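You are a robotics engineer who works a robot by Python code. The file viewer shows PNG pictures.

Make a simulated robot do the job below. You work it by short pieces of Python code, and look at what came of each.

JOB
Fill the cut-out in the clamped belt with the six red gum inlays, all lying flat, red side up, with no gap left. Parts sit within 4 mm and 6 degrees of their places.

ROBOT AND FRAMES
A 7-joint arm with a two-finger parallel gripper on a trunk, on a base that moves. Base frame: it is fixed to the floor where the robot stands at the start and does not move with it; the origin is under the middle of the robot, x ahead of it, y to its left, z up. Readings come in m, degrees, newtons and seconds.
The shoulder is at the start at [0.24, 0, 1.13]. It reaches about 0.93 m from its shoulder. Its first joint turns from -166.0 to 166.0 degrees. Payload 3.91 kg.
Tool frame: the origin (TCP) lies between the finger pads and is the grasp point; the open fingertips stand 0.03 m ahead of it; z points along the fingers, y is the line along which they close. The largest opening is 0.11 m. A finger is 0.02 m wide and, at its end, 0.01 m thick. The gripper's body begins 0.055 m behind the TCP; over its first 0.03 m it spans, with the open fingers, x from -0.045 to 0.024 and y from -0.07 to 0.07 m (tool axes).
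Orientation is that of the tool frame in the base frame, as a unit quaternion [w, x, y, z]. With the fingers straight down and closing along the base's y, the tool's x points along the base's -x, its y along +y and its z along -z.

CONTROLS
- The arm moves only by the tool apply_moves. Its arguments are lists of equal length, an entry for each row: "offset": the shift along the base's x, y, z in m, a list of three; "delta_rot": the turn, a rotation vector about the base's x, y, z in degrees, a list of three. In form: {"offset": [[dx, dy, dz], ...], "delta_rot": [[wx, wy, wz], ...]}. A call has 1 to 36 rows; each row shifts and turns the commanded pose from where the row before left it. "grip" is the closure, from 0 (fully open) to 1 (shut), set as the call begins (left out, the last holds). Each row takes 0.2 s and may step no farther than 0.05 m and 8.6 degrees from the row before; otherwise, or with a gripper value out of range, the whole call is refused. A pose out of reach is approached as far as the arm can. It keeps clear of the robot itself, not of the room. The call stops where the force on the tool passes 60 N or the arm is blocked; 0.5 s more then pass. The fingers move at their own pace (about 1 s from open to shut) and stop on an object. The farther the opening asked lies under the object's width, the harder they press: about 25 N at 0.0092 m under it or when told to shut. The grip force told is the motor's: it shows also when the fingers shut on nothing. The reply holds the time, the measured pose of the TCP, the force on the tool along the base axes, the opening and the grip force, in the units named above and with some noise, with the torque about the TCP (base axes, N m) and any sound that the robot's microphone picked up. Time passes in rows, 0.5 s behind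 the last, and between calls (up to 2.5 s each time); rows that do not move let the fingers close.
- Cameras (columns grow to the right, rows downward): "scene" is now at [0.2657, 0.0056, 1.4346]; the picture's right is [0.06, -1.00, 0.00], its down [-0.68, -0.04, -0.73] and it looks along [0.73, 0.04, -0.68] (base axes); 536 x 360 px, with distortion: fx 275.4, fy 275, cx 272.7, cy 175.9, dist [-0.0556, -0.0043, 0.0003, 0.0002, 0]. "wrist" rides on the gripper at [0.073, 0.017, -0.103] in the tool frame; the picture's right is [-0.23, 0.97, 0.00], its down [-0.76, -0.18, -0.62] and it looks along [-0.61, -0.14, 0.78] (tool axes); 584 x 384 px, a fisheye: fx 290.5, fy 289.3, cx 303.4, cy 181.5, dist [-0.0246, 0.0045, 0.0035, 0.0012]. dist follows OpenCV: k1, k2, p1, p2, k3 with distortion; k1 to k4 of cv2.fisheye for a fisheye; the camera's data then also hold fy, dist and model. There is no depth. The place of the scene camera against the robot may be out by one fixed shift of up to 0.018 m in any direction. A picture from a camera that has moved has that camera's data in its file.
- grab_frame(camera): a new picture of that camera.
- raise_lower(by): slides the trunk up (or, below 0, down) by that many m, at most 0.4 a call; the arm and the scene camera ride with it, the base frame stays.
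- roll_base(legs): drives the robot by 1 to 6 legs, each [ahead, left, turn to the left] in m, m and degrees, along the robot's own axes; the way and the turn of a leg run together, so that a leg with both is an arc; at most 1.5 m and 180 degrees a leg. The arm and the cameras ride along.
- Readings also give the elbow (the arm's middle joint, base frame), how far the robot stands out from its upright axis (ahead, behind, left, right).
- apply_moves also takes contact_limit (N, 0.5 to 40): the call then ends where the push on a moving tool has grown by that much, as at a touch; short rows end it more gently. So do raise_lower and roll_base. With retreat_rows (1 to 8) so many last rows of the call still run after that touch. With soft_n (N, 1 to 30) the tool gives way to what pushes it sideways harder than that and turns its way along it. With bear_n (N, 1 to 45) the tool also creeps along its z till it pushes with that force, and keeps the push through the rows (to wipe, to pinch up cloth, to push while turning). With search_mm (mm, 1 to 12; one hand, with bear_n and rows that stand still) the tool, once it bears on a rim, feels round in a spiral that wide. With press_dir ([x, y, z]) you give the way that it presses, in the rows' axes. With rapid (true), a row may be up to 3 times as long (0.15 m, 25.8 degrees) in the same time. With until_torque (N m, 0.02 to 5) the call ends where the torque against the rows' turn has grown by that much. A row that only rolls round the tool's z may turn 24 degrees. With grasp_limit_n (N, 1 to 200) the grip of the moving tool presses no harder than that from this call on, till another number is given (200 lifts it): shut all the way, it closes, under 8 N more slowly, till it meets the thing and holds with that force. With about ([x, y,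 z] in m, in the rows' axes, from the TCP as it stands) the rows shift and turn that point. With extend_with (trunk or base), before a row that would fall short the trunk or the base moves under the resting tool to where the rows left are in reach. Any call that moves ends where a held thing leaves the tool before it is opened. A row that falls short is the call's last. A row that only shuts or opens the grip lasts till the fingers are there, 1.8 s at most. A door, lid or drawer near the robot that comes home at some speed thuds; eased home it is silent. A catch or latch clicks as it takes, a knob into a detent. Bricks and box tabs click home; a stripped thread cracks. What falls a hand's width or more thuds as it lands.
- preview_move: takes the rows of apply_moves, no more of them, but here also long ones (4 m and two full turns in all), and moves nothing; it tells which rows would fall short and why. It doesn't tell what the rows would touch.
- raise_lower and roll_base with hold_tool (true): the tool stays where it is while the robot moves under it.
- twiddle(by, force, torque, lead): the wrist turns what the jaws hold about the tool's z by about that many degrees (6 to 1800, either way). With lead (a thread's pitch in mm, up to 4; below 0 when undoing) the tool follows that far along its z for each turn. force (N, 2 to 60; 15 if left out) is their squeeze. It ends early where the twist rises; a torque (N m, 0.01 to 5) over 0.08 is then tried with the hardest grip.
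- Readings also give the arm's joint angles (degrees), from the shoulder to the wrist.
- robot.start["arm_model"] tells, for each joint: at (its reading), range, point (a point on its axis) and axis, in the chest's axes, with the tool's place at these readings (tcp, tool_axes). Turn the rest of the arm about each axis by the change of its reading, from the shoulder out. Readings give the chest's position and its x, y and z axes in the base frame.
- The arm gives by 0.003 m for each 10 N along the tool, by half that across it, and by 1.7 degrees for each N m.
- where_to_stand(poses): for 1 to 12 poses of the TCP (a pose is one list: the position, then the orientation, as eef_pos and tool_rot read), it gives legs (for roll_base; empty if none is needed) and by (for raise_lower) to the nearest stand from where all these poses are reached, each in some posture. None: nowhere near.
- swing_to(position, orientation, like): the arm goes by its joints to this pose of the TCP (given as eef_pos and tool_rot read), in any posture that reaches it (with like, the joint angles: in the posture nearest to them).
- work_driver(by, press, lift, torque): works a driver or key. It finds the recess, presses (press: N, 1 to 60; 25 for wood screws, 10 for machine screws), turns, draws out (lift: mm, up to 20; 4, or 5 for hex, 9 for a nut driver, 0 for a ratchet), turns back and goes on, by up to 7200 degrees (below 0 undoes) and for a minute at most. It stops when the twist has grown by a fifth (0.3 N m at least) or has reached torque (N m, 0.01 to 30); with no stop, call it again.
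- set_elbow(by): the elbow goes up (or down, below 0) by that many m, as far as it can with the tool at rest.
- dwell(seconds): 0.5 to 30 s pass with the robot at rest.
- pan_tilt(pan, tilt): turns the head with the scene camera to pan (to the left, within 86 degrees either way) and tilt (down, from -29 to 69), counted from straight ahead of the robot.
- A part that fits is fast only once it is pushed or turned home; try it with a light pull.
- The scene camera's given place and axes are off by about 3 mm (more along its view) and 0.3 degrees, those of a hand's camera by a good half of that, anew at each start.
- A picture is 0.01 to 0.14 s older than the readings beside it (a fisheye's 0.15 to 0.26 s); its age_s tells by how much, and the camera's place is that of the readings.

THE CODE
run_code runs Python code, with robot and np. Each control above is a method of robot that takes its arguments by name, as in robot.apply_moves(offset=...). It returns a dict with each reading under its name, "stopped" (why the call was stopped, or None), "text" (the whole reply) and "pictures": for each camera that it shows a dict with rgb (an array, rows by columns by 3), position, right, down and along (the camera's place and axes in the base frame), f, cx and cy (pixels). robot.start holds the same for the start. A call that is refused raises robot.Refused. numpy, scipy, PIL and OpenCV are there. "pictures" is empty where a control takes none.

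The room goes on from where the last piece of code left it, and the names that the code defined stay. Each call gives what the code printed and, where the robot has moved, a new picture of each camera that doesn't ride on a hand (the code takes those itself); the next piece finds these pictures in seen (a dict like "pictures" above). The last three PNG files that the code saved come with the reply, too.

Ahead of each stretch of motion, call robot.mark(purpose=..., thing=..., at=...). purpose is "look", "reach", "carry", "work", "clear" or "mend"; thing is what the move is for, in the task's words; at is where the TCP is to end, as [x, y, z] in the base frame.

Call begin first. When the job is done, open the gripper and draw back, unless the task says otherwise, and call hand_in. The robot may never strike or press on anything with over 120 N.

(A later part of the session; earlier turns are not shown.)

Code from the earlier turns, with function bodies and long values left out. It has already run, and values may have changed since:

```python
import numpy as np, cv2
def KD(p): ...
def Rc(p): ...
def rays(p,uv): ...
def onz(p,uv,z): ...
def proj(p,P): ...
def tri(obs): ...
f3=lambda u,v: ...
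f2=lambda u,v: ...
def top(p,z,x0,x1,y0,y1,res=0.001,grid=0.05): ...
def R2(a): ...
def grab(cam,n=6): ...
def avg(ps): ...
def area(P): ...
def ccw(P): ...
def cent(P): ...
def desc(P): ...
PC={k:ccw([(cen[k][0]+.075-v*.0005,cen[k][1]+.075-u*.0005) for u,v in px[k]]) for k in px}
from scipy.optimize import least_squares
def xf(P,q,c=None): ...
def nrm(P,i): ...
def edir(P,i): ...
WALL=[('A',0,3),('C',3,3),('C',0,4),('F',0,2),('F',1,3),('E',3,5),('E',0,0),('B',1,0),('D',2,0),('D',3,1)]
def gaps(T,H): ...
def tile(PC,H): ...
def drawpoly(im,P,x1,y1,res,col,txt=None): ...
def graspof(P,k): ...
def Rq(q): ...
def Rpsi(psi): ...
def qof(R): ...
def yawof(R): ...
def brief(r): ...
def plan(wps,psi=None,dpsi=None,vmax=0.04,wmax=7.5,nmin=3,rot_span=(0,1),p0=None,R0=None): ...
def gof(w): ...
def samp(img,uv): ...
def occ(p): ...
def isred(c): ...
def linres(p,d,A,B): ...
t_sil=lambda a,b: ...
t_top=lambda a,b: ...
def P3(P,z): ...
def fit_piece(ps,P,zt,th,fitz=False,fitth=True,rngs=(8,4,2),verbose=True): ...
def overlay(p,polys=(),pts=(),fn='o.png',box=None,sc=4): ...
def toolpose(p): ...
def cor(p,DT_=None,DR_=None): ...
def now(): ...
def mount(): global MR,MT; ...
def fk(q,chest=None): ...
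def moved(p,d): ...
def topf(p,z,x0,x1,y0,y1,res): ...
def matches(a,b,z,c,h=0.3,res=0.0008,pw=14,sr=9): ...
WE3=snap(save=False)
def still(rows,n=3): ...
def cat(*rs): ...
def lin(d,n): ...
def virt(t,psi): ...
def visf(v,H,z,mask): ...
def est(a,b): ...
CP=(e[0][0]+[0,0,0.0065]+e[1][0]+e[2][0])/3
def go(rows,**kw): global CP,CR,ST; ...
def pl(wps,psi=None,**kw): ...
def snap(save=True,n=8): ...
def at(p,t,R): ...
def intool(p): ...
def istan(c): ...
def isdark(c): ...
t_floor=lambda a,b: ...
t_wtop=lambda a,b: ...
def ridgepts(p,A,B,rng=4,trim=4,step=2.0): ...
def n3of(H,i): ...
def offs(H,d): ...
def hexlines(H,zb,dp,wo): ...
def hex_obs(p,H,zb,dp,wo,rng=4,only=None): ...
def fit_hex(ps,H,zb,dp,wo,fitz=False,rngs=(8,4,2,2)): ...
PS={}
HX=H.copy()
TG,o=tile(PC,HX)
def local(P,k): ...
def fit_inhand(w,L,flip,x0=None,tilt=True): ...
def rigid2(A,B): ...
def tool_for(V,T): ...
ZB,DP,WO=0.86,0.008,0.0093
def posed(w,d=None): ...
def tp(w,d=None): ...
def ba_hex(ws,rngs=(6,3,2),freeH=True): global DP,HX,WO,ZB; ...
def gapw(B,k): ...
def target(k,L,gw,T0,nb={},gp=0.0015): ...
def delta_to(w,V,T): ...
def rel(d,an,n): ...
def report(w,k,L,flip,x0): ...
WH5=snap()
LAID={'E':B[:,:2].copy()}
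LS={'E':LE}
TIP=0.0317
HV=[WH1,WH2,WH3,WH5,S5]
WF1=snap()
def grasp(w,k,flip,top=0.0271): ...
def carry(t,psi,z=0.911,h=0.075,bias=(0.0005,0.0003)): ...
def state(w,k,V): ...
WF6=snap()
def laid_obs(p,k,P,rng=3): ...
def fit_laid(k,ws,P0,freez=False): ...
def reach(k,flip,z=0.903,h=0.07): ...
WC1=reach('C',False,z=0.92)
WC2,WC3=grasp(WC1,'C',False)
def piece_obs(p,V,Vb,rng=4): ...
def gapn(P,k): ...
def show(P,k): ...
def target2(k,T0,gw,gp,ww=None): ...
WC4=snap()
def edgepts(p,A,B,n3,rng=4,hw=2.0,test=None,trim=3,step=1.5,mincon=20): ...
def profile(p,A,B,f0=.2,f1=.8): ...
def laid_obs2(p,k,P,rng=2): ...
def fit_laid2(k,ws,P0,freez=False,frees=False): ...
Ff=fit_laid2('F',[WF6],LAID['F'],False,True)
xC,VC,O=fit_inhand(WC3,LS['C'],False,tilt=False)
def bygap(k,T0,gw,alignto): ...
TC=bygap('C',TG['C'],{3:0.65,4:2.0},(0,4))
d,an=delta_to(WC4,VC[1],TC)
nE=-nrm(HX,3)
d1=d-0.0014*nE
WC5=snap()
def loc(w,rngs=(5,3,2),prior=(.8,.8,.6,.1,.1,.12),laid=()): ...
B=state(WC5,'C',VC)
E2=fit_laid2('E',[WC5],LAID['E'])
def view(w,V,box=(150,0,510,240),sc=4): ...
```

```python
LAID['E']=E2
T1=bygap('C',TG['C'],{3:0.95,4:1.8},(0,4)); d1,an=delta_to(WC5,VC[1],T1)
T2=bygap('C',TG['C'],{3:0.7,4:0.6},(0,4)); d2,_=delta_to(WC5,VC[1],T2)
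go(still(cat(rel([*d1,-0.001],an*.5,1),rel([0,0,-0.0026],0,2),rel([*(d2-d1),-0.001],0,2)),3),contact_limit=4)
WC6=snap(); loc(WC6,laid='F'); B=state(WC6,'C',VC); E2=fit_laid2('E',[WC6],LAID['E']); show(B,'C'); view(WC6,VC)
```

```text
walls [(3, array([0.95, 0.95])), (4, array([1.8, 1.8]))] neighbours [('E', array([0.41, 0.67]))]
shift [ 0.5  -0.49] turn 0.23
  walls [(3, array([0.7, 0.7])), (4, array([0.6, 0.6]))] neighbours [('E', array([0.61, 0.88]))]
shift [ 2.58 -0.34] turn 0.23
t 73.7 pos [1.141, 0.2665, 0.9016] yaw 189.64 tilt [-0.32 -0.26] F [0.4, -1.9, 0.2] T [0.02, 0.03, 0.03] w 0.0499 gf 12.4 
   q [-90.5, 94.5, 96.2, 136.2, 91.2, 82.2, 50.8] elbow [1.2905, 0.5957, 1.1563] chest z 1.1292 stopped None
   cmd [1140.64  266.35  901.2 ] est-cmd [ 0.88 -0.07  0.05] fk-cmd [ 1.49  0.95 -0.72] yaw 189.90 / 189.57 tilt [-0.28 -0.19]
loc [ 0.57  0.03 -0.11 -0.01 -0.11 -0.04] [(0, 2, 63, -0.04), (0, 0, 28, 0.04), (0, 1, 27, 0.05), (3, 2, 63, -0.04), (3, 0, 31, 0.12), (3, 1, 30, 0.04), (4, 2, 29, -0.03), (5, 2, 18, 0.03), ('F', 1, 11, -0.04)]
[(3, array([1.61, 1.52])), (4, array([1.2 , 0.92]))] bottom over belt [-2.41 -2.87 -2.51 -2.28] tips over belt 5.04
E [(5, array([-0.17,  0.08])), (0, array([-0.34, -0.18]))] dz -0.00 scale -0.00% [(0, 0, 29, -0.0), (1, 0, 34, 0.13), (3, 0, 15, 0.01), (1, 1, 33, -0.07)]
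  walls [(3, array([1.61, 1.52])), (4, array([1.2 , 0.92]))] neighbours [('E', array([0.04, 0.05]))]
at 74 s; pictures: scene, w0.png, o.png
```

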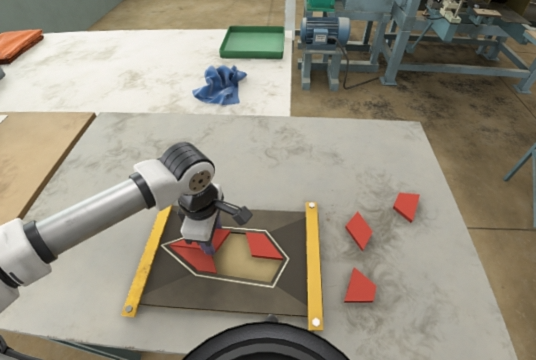

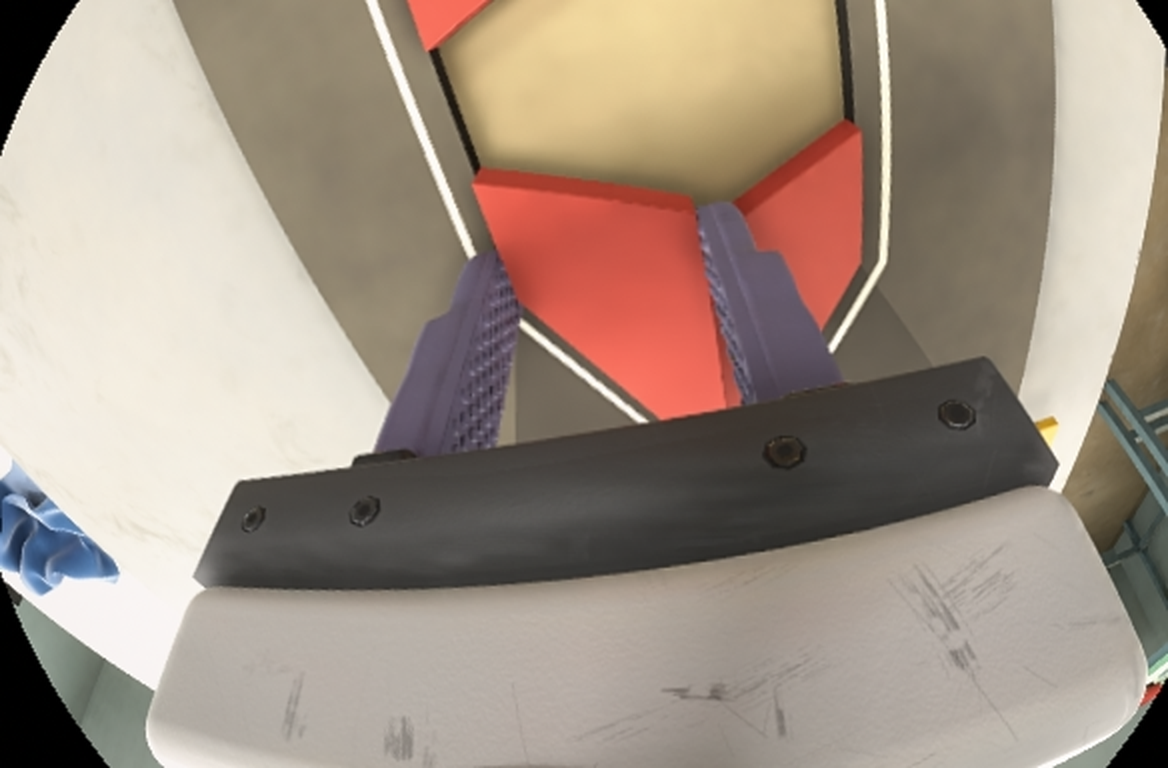

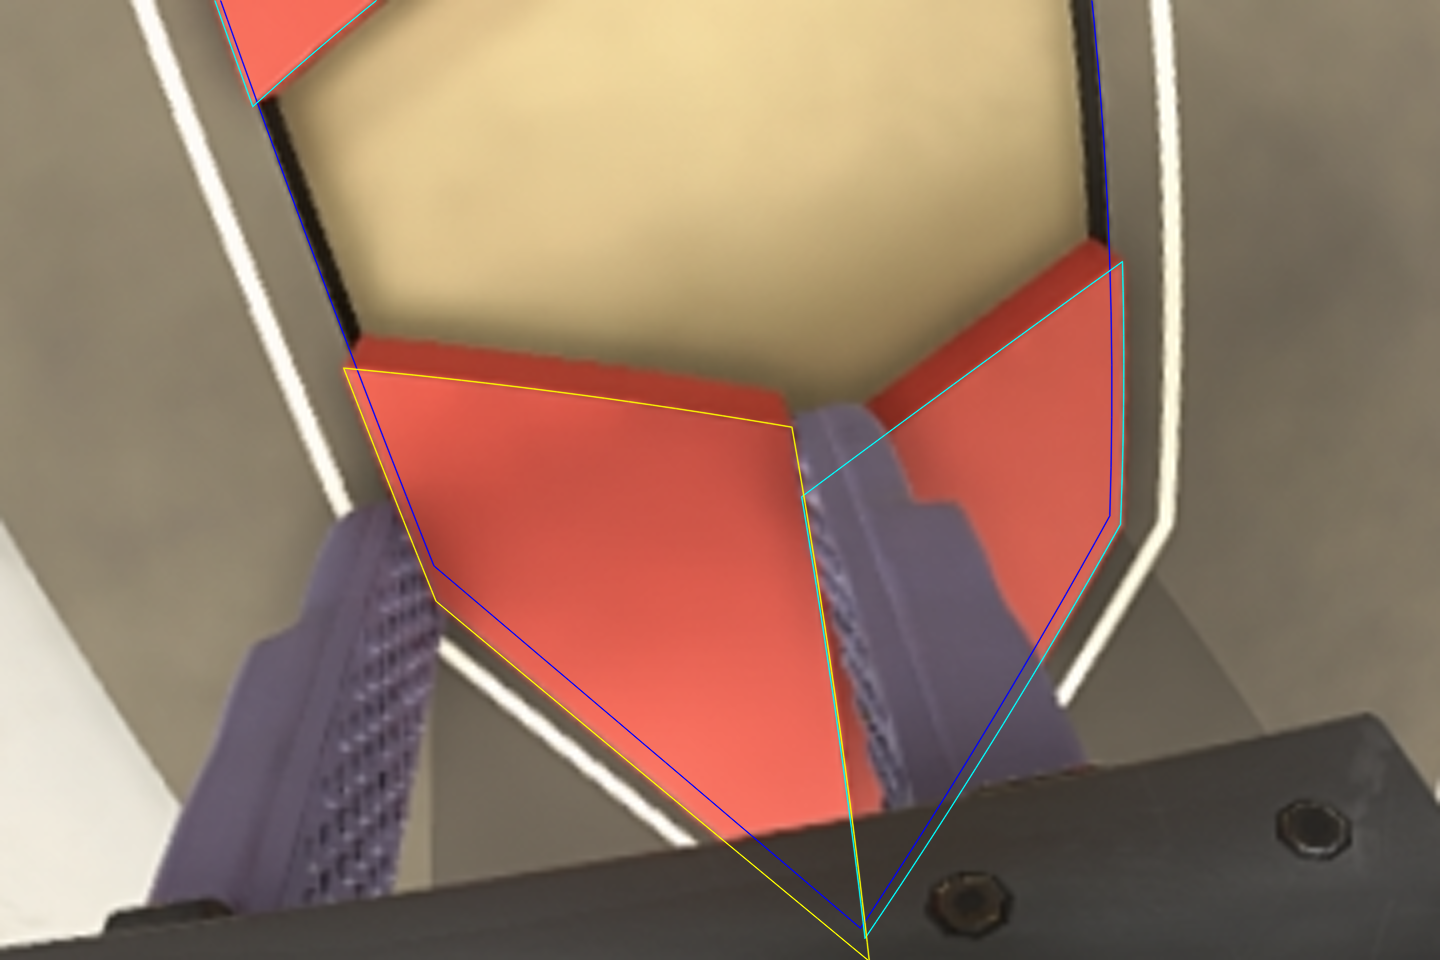

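```python
LAID['E']=E2
go(still(rel([*(-0.001*nE),-0.0002],0,1),2))
robot.mark(purpose='clear',thing='red gum inlay',at=[float(CP[0]),float(CP[1]),0.95])
go(lin([0,0,0],4),grip=gof(0.062))
WC7=snap(); loc(WC7,laid='F'); LAID['E']=fit_laid2('E',[WC7],LAID['E']); LAID['C']=fit_laid2('C',[WC7],T2); fit_laid2('C',[WC7],LAID['C'],freez=True); show(LAID['C'],'C'); view(WC7,None)
```

```text
t 74.4 pos [1.1414, 0.2652, 0.9011] yaw 189.52 tilt [-0.22 -0.13] F [0.4, 0.2, -1.1] T [0.01, 0.01, 0.02] w 0.0499 gf 12.6 
   q [-90.2, 94.6, 96.2, 136.0, 91.2, 82.2, 50.8] elbow [1.2886, 0.5927, 1.1539] chest z 1.1292 stopped None
   cmd [1140.83  265.37  901.  ] est-cmd [ 1.39 -0.35  0.02] fk-cmd [ 1.56  0.49 -0.28] yaw 189.90 / 189.51 tilt [-0.17 -0.15]
t 75.8 pos [1.1414, 0.2652, 0.9011] yaw 189.52 tilt [-0.22 -0.13] F [0.0, 0.4, -0.3] T [0.01, -0.01, -0.02] w 0.0618 gf 0.1 
   q [-90.3, 94.6, 96.2, 136.0, 91.2, 82.2, 50.8] elbow [1.2886, 0.5927, 1.1539] chest z 1.1292 stopped None
   cmd [1140.83  265.37  901.  ] est-cmd [ 1.51 -0.24  0.02] fk-cmd [ 1.91  0.85 -0.28] yaw 189.90 / 189.55 tilt [-0.16 -0.15]
loc [ 0.04  0.19 -0.06 -0.   -0.06 -0.05] [(0, 2, 63, -0.04), (0, 0, 28, 0.06), (0, 1, 26, 0.07), (3, 2, 62, -0.05), (3, 0, 30, 0.1), (3, 1, 29, 0.07), (4, 2, 33, -0.01), (5, 2, 11, 0.04), ('F', 1, 10, -0.05)]
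E [(5, array([-0.1 ,  0.08])), (0, array([-0.33, -0.21]))] dz -0.00 scale 0.00% [(0, 0, 29, -0.0), (1, 0, 33, 0.18), (3, 0, 8, 0.06), (1, 1, 35, -0.08)]
C [(3, array([0.45, 0.42])), (4, array([0.16, 0.05]))] dz 0.00 scale 0.00% [(0, 0, 40, 0.16), (1, 0, 41, 0.13), (2, 0, 51, 0.01), (3, 0, 27, 0.05), (2, 1, 47, 0.03)]
C [(3, array([0.49, 0.46])), (4, array([0.22, 0.09]))] dz 0.21 scale 0.00% [(0, 0, 40, 0.04), (1, 0, 41, 0.05), (2, 0, 51, 0.07), (3, 0, 27, 0.05), (2, 1, 47, -0.05)]
  walls [(3, array([0.45, 0.42])), (4, array([0.16, 0.05]))] neighbours [('E', array([1.55, 1.28]))]
at 76 s; pictures: scene, w0.png, o.png
```

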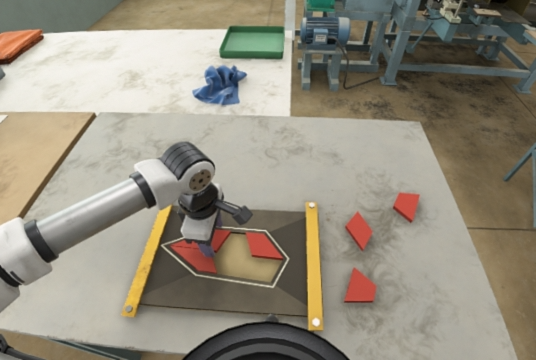

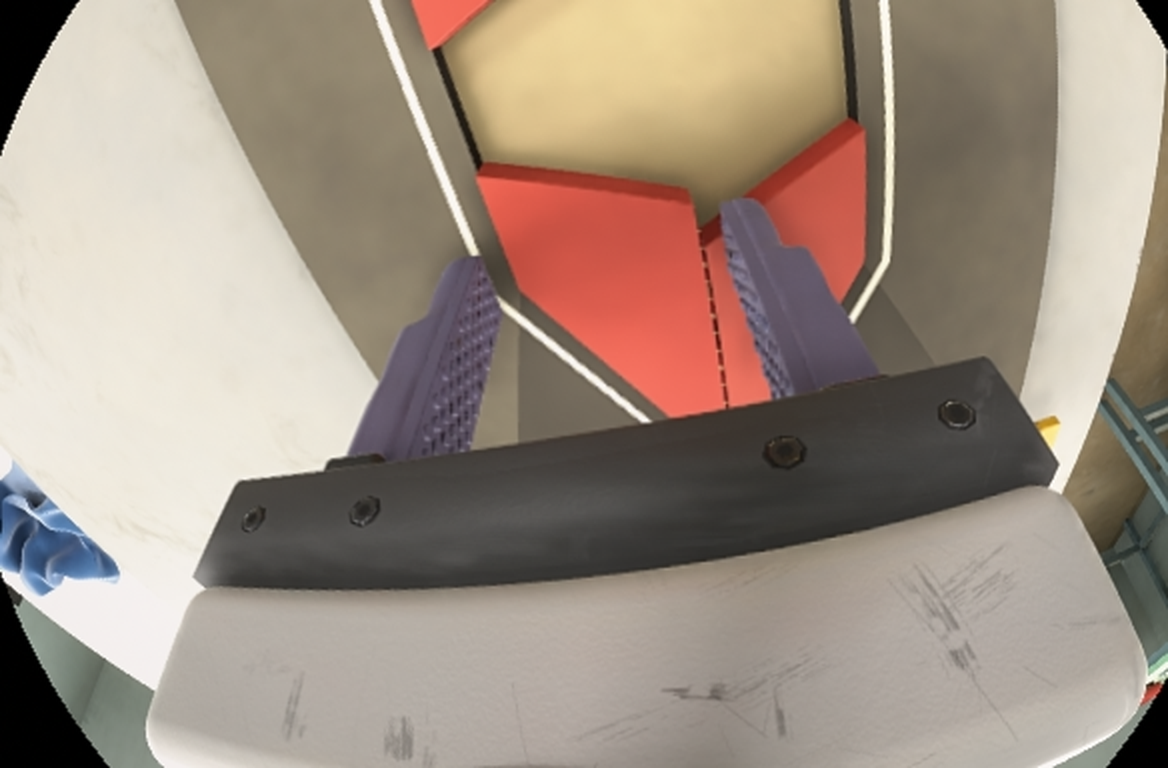

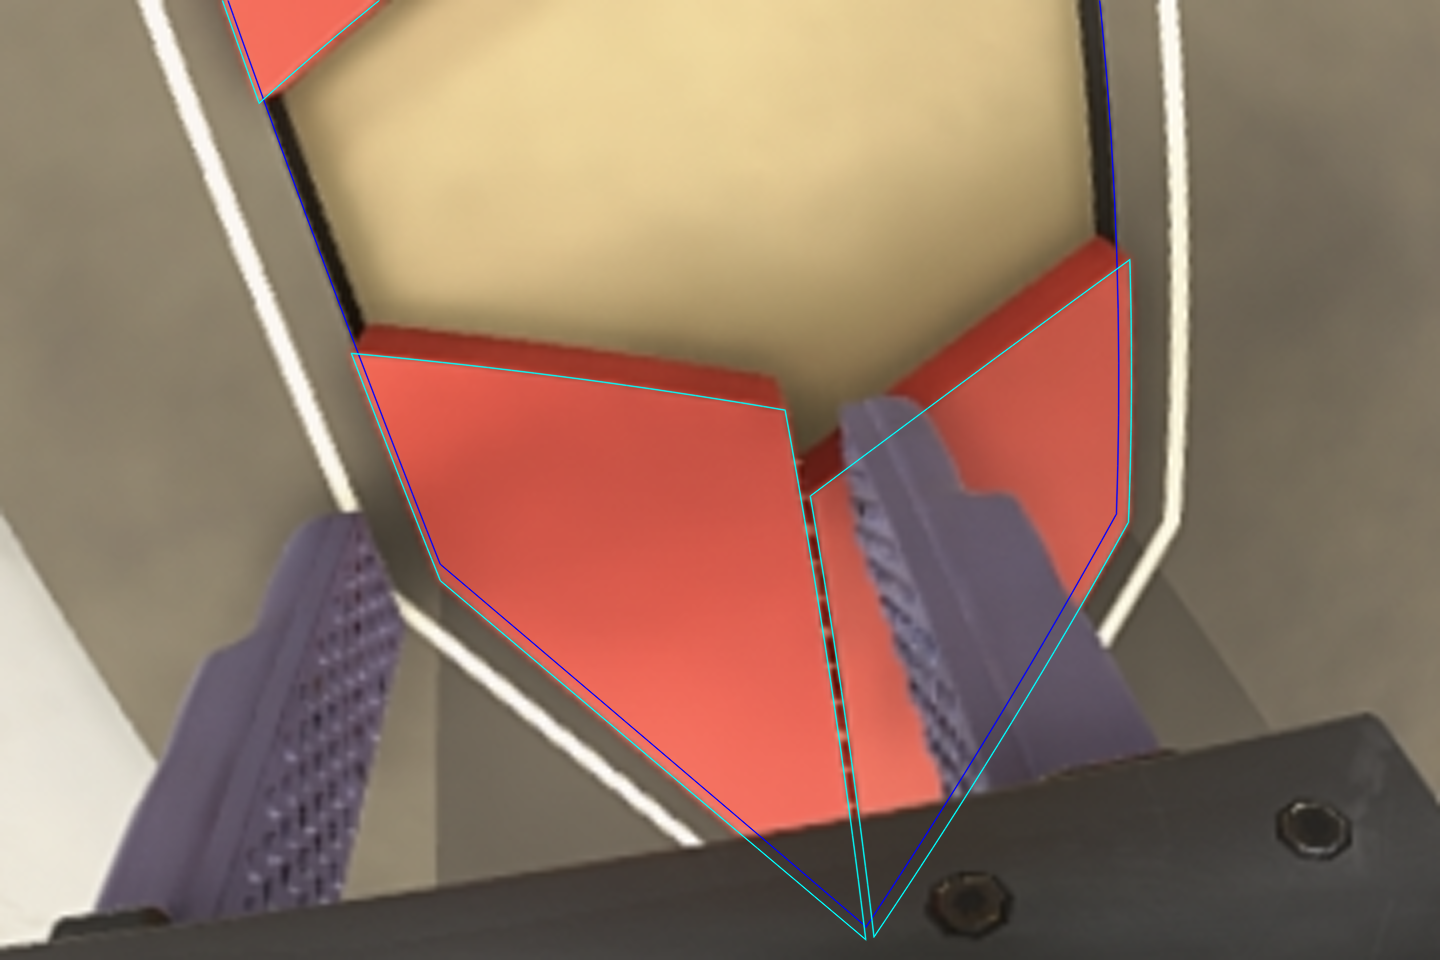

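```python
go(pl([CP+[0,0,0.055]],vmax=0.03))
PC['A']=offs(PS['A'],-0.0004)+[0.002,-0.004]
g=graspof(PC['A'],'A'); print(g)
robot.mark(purpose='reach',thing='red gum inlay',at=[*map(float,g['p']),0.887])
ST=robot.roll_base(legs=[[-0.09,0,0]]); print(ST['text'])
p_=robot.grab_frame(camera='wrist')['pictures']['wrist']; CP,R_=est(ST,p_); CR=Rpsi(yawof(R_)+0.2)
rows=still(pl([[*g['p'],0.96],[*g['p'],0.903]],g['a'],wmax=8.4,rot_span=(0,0.95)),3); pv=robot.preview_move(**rows)['text']; print(pv); assert 'every row' in pv
go(rows,grip=gof(0.076)); WA1=snap()
P,zt,th,O=fit_piece([posed(WA1)],PC['A'],0.8607,0.012,fitth=False,rngs=(14,8,4,2)); print(graspof(P,'A'))
```

```text
t 76.9 pos [1.1381, 0.2663, 0.9565] yaw 189.52 tilt [-0.21 -0.25] F [-0.5, 0.0, -0.2] T [0.02, 0.0, 0.03] w 0.0618 gf 0.0 
   q [-91.3, 97.7, 87.2, 136.3, 82.6, 86.1, 51.5] elbow [1.2847, 0.598, 1.1819] chest z 1.129 stopped None
   cmd [1140.83  265.37  956.  ] est-cmd [-0.81  1.4  -0.19] fk-cmd [-0.09  2.14 -0.43] yaw 189.90 / 189.49 tilt [-0.2  -0.26]
{'p': array([0.81745259, 0.28192825]), 'a': np.float64(82.78319033427141), 'w': np.float64(0.0512161633961189), 'ov': np.float64(0.027535038455596572), 'off': np.float64(0.0)}
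t: 78.3
eef_pos: [1.1165, 0.3514, 0.9564]
tool_rot: [-0.002, -0.083, 0.997, -0.002]
force: [-0.1, 1.2, 0.1]
wrist_torque: [0.0, -0.03, 0.01]
gripper_width: 0.0618
grip_force: 0.1
joint angles: [-91.2, 97.7, 87.3, 136.2, 82.6, 86.1, 51.5]
elbow: [1.2604, 0.683, 1.1789]
trunk travel left (down, up): [-0.645, 0.038]
robot x, y, heading: [0.8443, 0.8435, -73.9]
stands out: [0.605, 0.34, 0.429, 0.34]
chest position: [0.883, 0.7088, 1.1298]
chest axes: [[0.2737, -0.9618, 0.0006], [0.9618, 0.2737, 0.0], [-0.0002, 0.0005, 1.0]]
head pan, tilt: [0.1, 49.9]
every row is in reach
t 82.4 pos [0.8166, 0.2817, 0.9036] yaw 82.71 tilt [-0.23  0.26] F [-0.6, -0.7, -0.5] T [0.0, -0.01, 0.01] w 0.0756 gf 0.0 
   q [-35.5, 93.3, 94.8, 134.4, 90.7, 84.1, 104.5] elbow [1.1691, 0.3638, 1.1446] chest z 1.1279 stopped None
   cmd [817.45 281.93 903.  ] est-cmd [-0.68  0.64  0.76] fk-cmd [-0.7   0.58  0.99] yaw 82.78 / 82.68 tilt [-0.22  0.21]
L [31.5 55.4 75.1 56.8] ang [112.4 113.3  67.9  66.3] area 2756 zt 860.70 th 12.00 rms 0.122 [(0, 0, 28), (1, 0, 55), (2, 0, 75), (3, 1, 61)]
{'p': array([0.81810361, 0.2788011 ]), 'a': np.float64(82.55433084349451), 'w': np.float64(0.05169785405301097), 'ov': np.float64(0.0315053404255603), 'off': np.float64(0.0)}
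at 82 s; pictures: scene, w0.png
```

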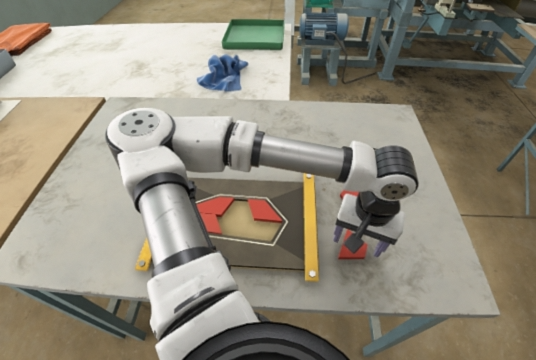

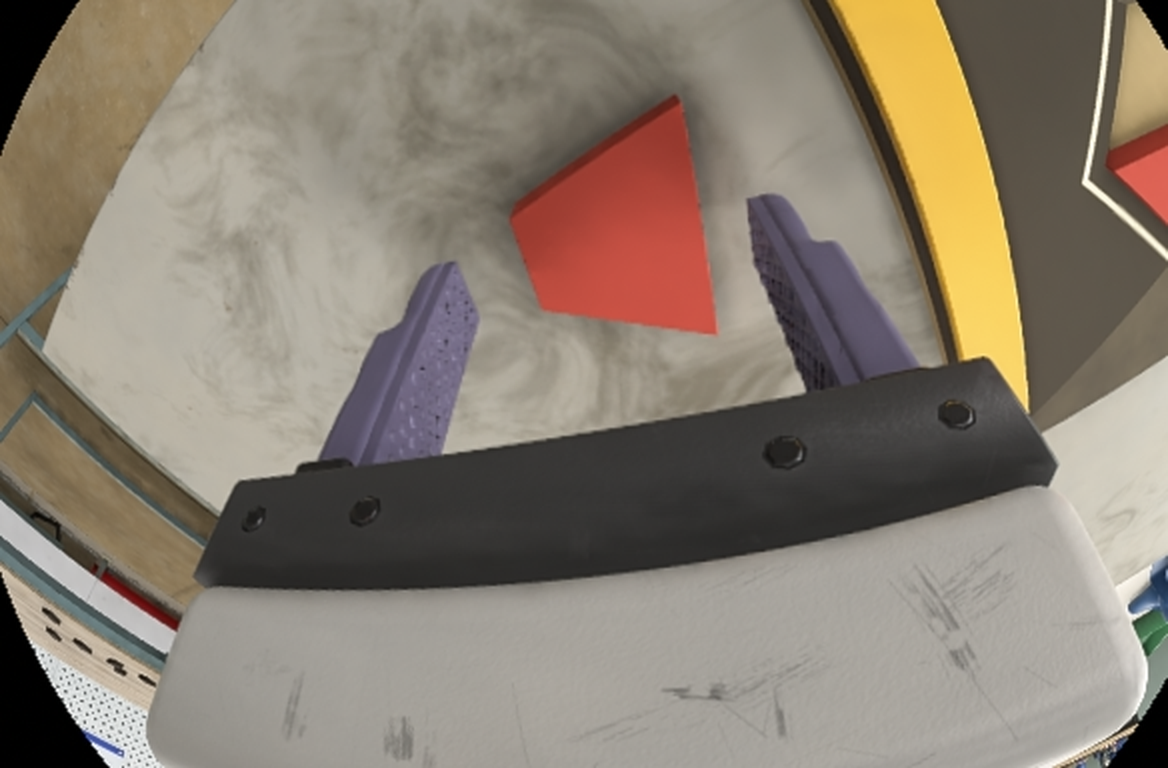

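```python
PC['A']=P
WA2,WA3=grasp(WA1,'A',False,top=0.0274)
P2=fit_piece([posed(WA2)],PC['A'],0.8607,0.012,fitth=False)[0]; print(graspof(P2,'A'))
LS['A']=(local(PC['A'],'A')+local(P2,'A'))/2
fit_inhand(WA2,LS['A'],False,tilt=False); xA,VA,_=fit_inhand(WA3,LS['A'],False,tilt=False)
for ww in (WA1,WA2,WA3): print(ww['est'][0])
print({k:graspof(LS[k],k)['w'] for k in LS})
target2('A',TG['A'],0.5,1.0)
```

```text
to grasp [  1.3  -3.8 -16.4] -0.13
t 83.5 pos [0.8173, 0.2788, 0.8867] yaw 82.71 tilt [-0.23  0.26] F [-0.1, 0.4, 1.0] T [0.01, 0.0, -0.01] w 0.0756 gf 0.0 
   q [-35.4, 92.3, 97.3, 133.6, 93.1, 83.0, 104.9] elbow [1.168, 0.3596, 1.1367] chest z 1.1279 stopped None
   cmd [818.79 278.16 886.64] est-cmd [-0.55  0.97  0.39] fk-cmd [-0.27  0.54  1.01] yaw 82.66 / 82.73 tilt [-0.21  0.27]
t 86.1 pos [0.8173, 0.2788, 0.8867] yaw 82.46 tilt [-0.06  0.25] F [-0.5, 0.1, -0.6] T [0.03, -0.01, 0.01] w 0.0508 gf 11.9 
   q [-35.4, 92.3, 97.3, 133.6, 93.1, 83.0, 105.2] elbow [1.168, 0.3596, 1.1367] chest z 1.1279 stopped None
   cmd [818.79 278.16 886.64] est-cmd [-0.49  1.07  0.2 ] fk-cmd [-0.27  0.54  1.01] yaw 82.66 / 82.45 tilt [-0.16  0.26]
L [31.5 55.2 74.9 56.6] ang [112.7 112.9  68.1  66.3] area 2739 zt 860.70 th 12.00 rms 0.135 [(0, 0, 31), (1, 0, 60), (2, 0, 82), (3, 1, 67)]
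{'p': array([0.81846935, 0.27873906]), 'a': np.float64(82.34050308706234), 'w': np.float64(0.051519691654954514), 'ov': np.float64(0.031471300910357936), 'off': np.float64(0.0)}
inhand [-0.62  0.37  0.34 26.5  -0.   -0.  ] rms 0.146 [(0, 0, 31), (1, 0, 60), (2, 0, 82), (3, 1, 67)]
inhand [-0.38  0.43 -0.05 26.4  -0.   -0.  ] rms 0.368 [(0, 0, 6), (1, 0, 60), (2, 0, 66), (3, 1, 67)]
[0.81676963 0.28256584 0.90376031]
[0.81823889 0.27912927 0.88703144]
[0.81829177 0.27922964 0.88684022]
{'E': np.float64(0.04523261507603594), 'F': np.float64(0.05246341124719001), 'C': np.float64(0.050420035063165294), 'A': np.float64(0.051608768906578326)}
  walls [(3, array([0.45, 0.27]))] neighbours [('C', array([1.24, 1.11])), ('F', array([1.06, 1.29]))]
at 86 s; pictures: scene, w0.png
```

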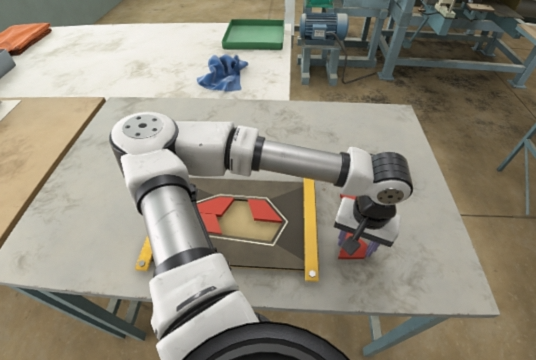

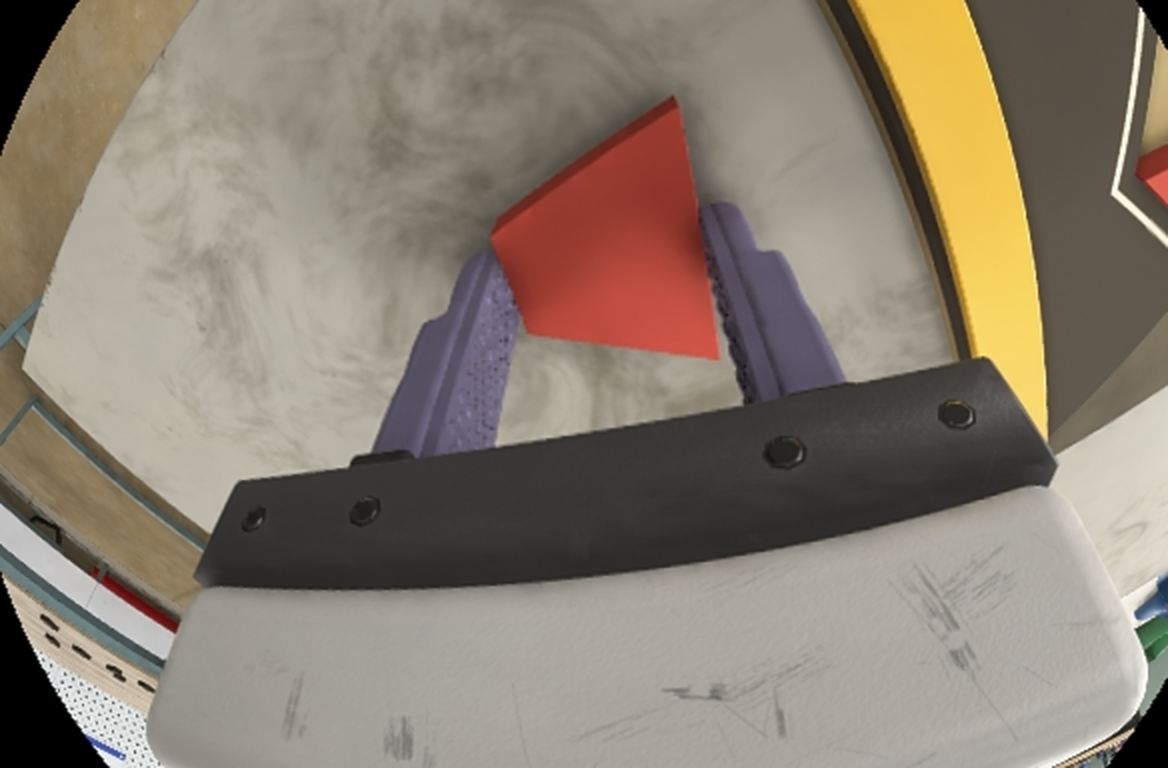

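```python
TA=target2('A',TG['A'],0.3,1.1); TA1=TA+0.003*nE; show(TA1,'A')
t,psi=tool_for(VA[1],TA1); print(t,psi)
rows,pv=carry(t,psi,z=0.9145,h=0.08,bias=(0,0))
assert 'every row is in reach' in pv
robot.mark(purpose='carry',thing='red gum inlay',at=[*map(float,t),0.897])
go(rows); WA4=snap()
WIDE=(5,5,1,.12,.12,.5)
loc(WA4,rngs=(14,8,4),prior=WIDE); loc(WA4,rngs=(4,3,2),prior=WIDE,laid='FEC')
B=state(WA4,'A',VA); show(B,'A'); view(WA4,VA)
```

```text
walls [(3, array([0.36, 0.18]))] neighbours [('C', array([1.21, 1.07])), ('F', array([1.02, 1.26]))]
  walls [(3, array([3.36, 3.18]))] neighbours [('C', array([2.4 , 2.27])), ('F', array([2.16, 2.38]))]
[1.0948091  0.25942715] 190.00297816980006
24 every row is in reach
t 91.5 pos [1.095, 0.2598, 0.9145] yaw 189.76 tilt [-0.1  -0.12] F [0.3, 0.6, -0.7] T [-0.02, -0.03, 0.02] w 0.0508 gf 11.8 
   q [-73.8, 94.8, 94.6, 124.3, 88.6, 83.3, 45.8] elbow [1.2707, 0.5707, 1.1602] chest z 1.132 stopped None
   cmd [1094.81  259.43  914.5 ] est-cmd [ 0.7  -0.21 -0.06] fk-cmd [ 0.6  -0.29 -0.23] yaw 190.00 / 189.80 tilt [-0.12 -0.15]
loc [ 0.09  0.38 -0.63  0.03  0.14  0.04] [(0, 2, 89, -0.06), (0, 0, 59, 0.08), (0, 1, 56, 0.02), (2, 2, 15, 0.04), (3, 2, 55, -0.03), (4, 2, 8, 0.17)]
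loc [ 0.18  0.34 -0.69  0.07  0.24  0.08] [(0, 2, 89, -0.07), (0, 0, 59, 0.05), (0, 1, 56, 0.01), (2, 2, 15, 0.09), (3, 2, 54, -0.01), (4, 2, 8, -0.02), ('F', 0, 17, 0.2), ('F', 1, 33, -0.1), ('F', 2, 48, -0.01), ('F', 3, 19, -0.01), ('E', 0, 21, 0.0), ('E', 1, 13, -0.08), ('C', 0, 9, 0.22), ('C', 1, 8, 0.0), ('C', 3, 13, 0.01)]
[(3, array([3.34, 3.1 ]))] bottom over belt [11.04 10.84 10.68 11.17] tips over belt 17.64
  walls [(3, array([3.34, 3.1 ]))] neighbours [('C', array([1.83, 1.59])), ('F', array([2.81, 2.92]))]
at 91 s; pictures: scene, w0.png, o.png
```

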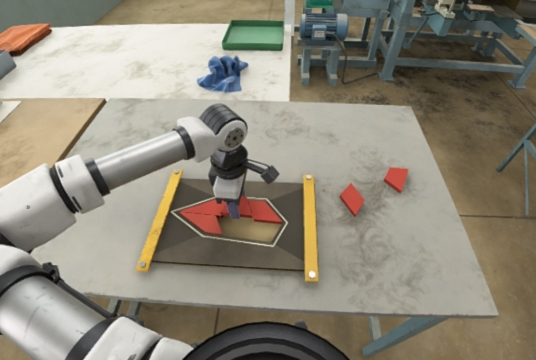

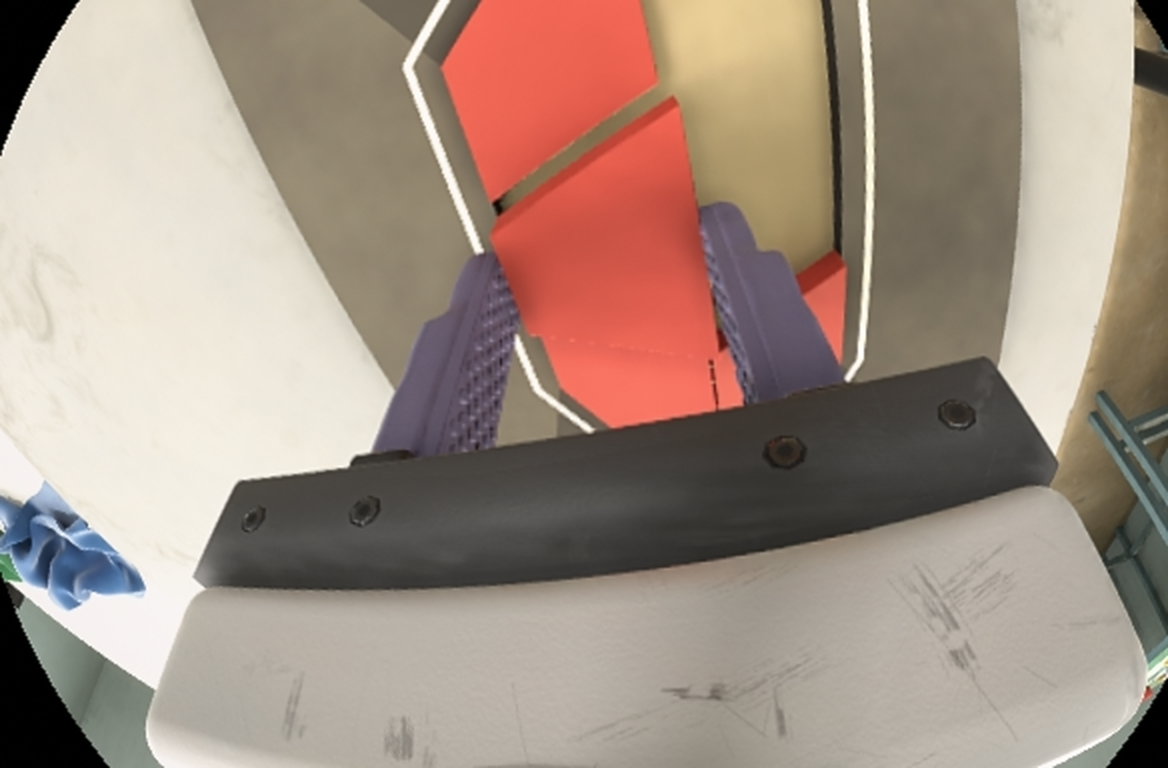

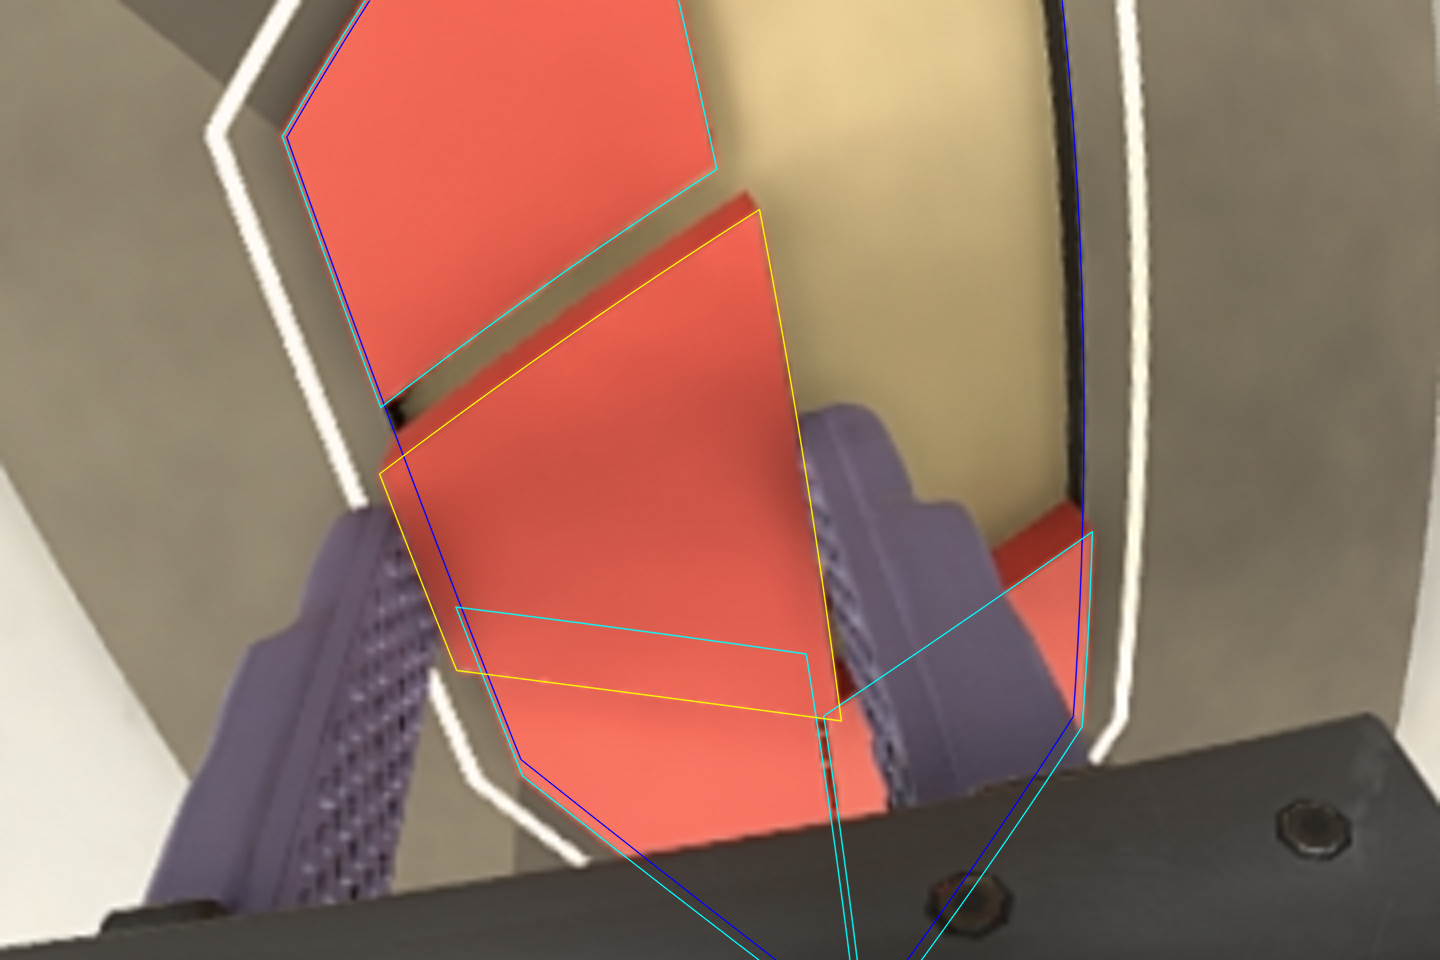

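```python
d1,an=delta_to(WA4,VA[1],TA+0.0025*nE); d2,_=delta_to(WA4,VA[1],TA-0.0001*nE)
dz=ZB+0.0011+TIP-tp(WA4)[0][2]
go(still(cat(rel([*d1,-0.005],an,1),rel([0,0,dz+0.007],0,4),rel([*(d2-d1),-0.002],0,3)),3),contact_limit=4)
WA5=snap(); WA5['d']=WA4['d'].copy(); loc(WA5,prior=WIDE,laid='FEC'); B=state(WA5,'A',VA); show(B,'A')
```

```text
shift [-0.54 -0.56] turn 0.12
shift [-0.04 -3.12] turn 0.12
t 93.8 pos [1.0941, 0.2592, 0.8968] yaw 189.76 tilt [ 0.02 -0.23] F [0.1, -0.4, -1.0] T [0.0, 0.0, -0.03] w 0.0508 gf 12.4 
   q [-73.2, 93.7, 96.9, 124.0, 90.8, 82.0, 45.5] elbow [1.2668, 0.5701, 1.15] chest z 1.132 stopped None
   cmd [1094.77  256.31  897.96] est-cmd [-0.51  1.41 -1.21] fk-cmd [-0.78  1.32 -1.3 ] yaw 190.13 / 189.78 tilt [-0.06 -0.2 ]
loc [ 0.59  0.05 -0.47  0.02  0.2   0.07] [(0, 2, 88, -0.09), (0, 0, 66, 0.03), (0, 1, 64, 0.02), (2, 2, 19, 0.03), (3, 2, 55, -0.12), ('F', 0, 21, 0.18), ('F', 1, 37, -0.2), ('F', 2, 54, -0.11), ('F', 3, 23, -0.06), ('E', 0, 16, -0.08), ('E', 1, 15, 0.02), ('C', 1, 5, 0.21), ('C', 2, 44, -0.5), ('C', 3, 20, -0.2)]
[(3, array([1.69, 1.42]))] bottom over belt [-6.4  -6.56 -6.78 -6.41] tips over belt 0.17
  walls [(3, array([1.69, 1.42]))] neighbours [('C', array([2.2 , 1.92])), ('F', array([1.17, 1.26]))]
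at 94 s; pictures: scene, w0.png
```

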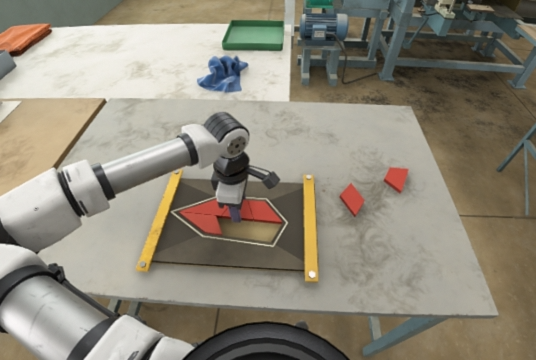

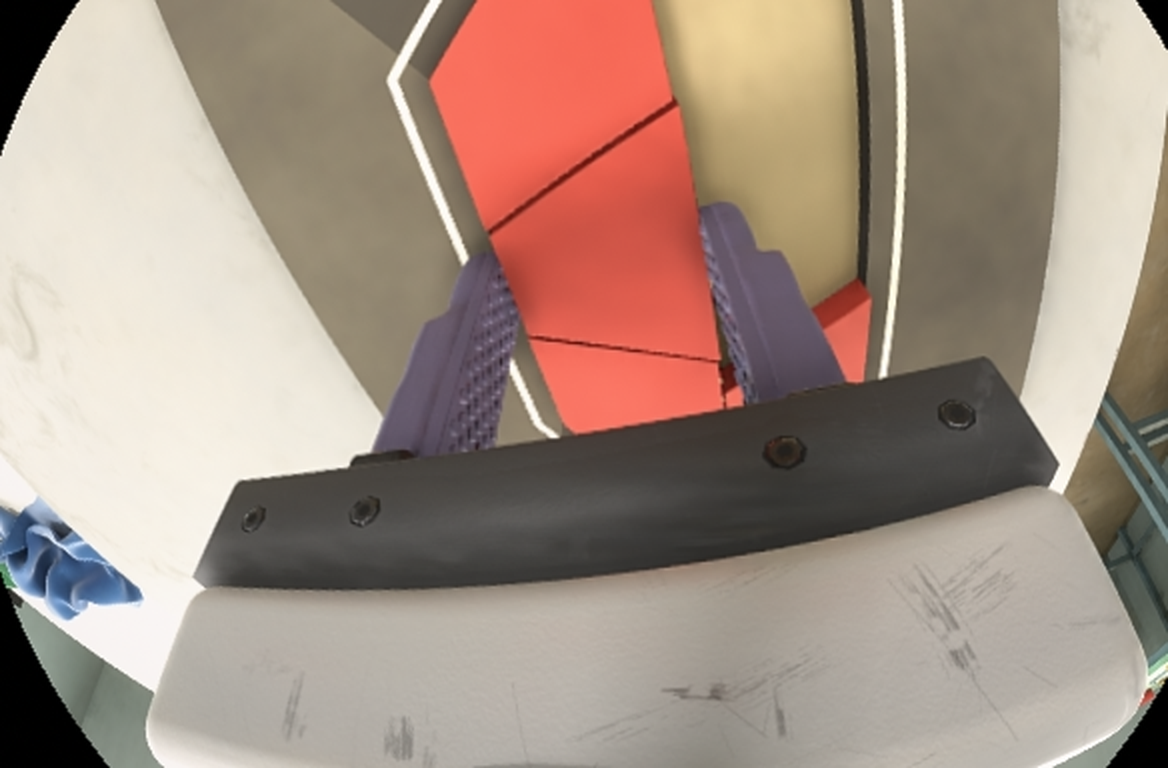

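```python
d,an=delta_to(WA5,VA[1],TA-0.0002*nE)
go(still(rel([*d,0.0003],0,2),2),contact_limit=4)
robot.mark(purpose='clear',thing='red gum inlay',at=[float(CP[0]),float(CP[1]),0.95])
go(lin([0,0,0],3),grip=gof(0.062))
WA6=snap(); WA6['d']=WA5['d'].copy(); loc(WA6,prior=WIDE,laid='E'); LAID['A']=fit_laid2('A',[WA6],TA); fit_laid2('A',[WA6],TA,freez=True); fit_laid2('F',[WA6],LAID['F']); show(LAID['A'],'A'); view(WA6,None)
```

```text
shift [ 0.75 -1.37] turn 0.15
t 94.8 pos [1.094, 0.2564, 0.8968] yaw 189.76 tilt [ 0.02 -0.23] F [-0.2, 0.4, -0.2] T [0.04, 0.01, 0.0] w 0.0508 gf 12.3 
   q [-73.0, 93.7, 96.9, 123.7, 90.8, 82.0, 45.6] elbow [1.269, 0.5701, 1.1524] chest z 1.132 stopped None
   cmd [1095.51  254.94  898.26] est-cmd [-0.68  1.03 -1.79] fk-cmd [-0.98  1.03 -1.6 ] yaw 190.13 / 189.78 tilt [-0.04 -0.22]
t 96.0 pos [1.094, 0.2564, 0.8968] yaw 189.76 tilt [ 0.02 -0.23] F [-0.1, 0.2, 0.1] T [-0.01, 0.01, 0.01] w 0.0617 gf 0.0 
   q [-73.0, 93.7, 96.9, 123.7, 90.8, 82.0, 45.6] elbow [1.269, 0.5701, 1.1524] chest z 1.132 stopped None
   cmd [1095.51  254.94  898.26] est-cmd [-0.68  1.03 -1.82] fk-cmd [-0.98  1.03 -1.6 ] yaw 190.13 / 189.78 tilt [-0.03 -0.22]
loc [ 0.32  0.35 -0.08  0.01 -0.03  0.02] [(0, 2, 89, -0.06), (0, 0, 66, 0.03), (0, 1, 63, 0.01), (2, 2, 18, 0.1), (3, 2, 65, -0.06), ('E', 0, 12, 0.04), ('E', 1, 14, -0.23)]
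A [(3, array([ 0.01, -0.23]))] dz -0.00 scale -0.00% [(0, 0, 23, -0.09), (1, 0, 45, -0.4), (2, 0, 61, -0.21), (3, 0, 54, -0.15)]
A [(3, array([-0.07, -0.31]))] dz -0.70 scale 0.00% [(0, 0, 23, 0.16), (1, 0, 45, -0.11), (2, 0, 61, 0.03), (3, 0, 54, -0.04)]
F [(2, array([ 0.04, -0.08])), (3, array([0.74, 0.7 ]))] dz -0.00 scale -0.00% [(0, 0, 20, -0.03), (1, 0, 37, -0.02), (2, 0, 54, -0.0), (3, 0, 22, -0.05)]
  walls [(3, array([ 0.01, -0.23]))] neighbours [('C', array([1.17, 0.92])), ('F', array([0.89, 1.  ]))]
at 96 s; pictures: scene, w0.png, o.png
```

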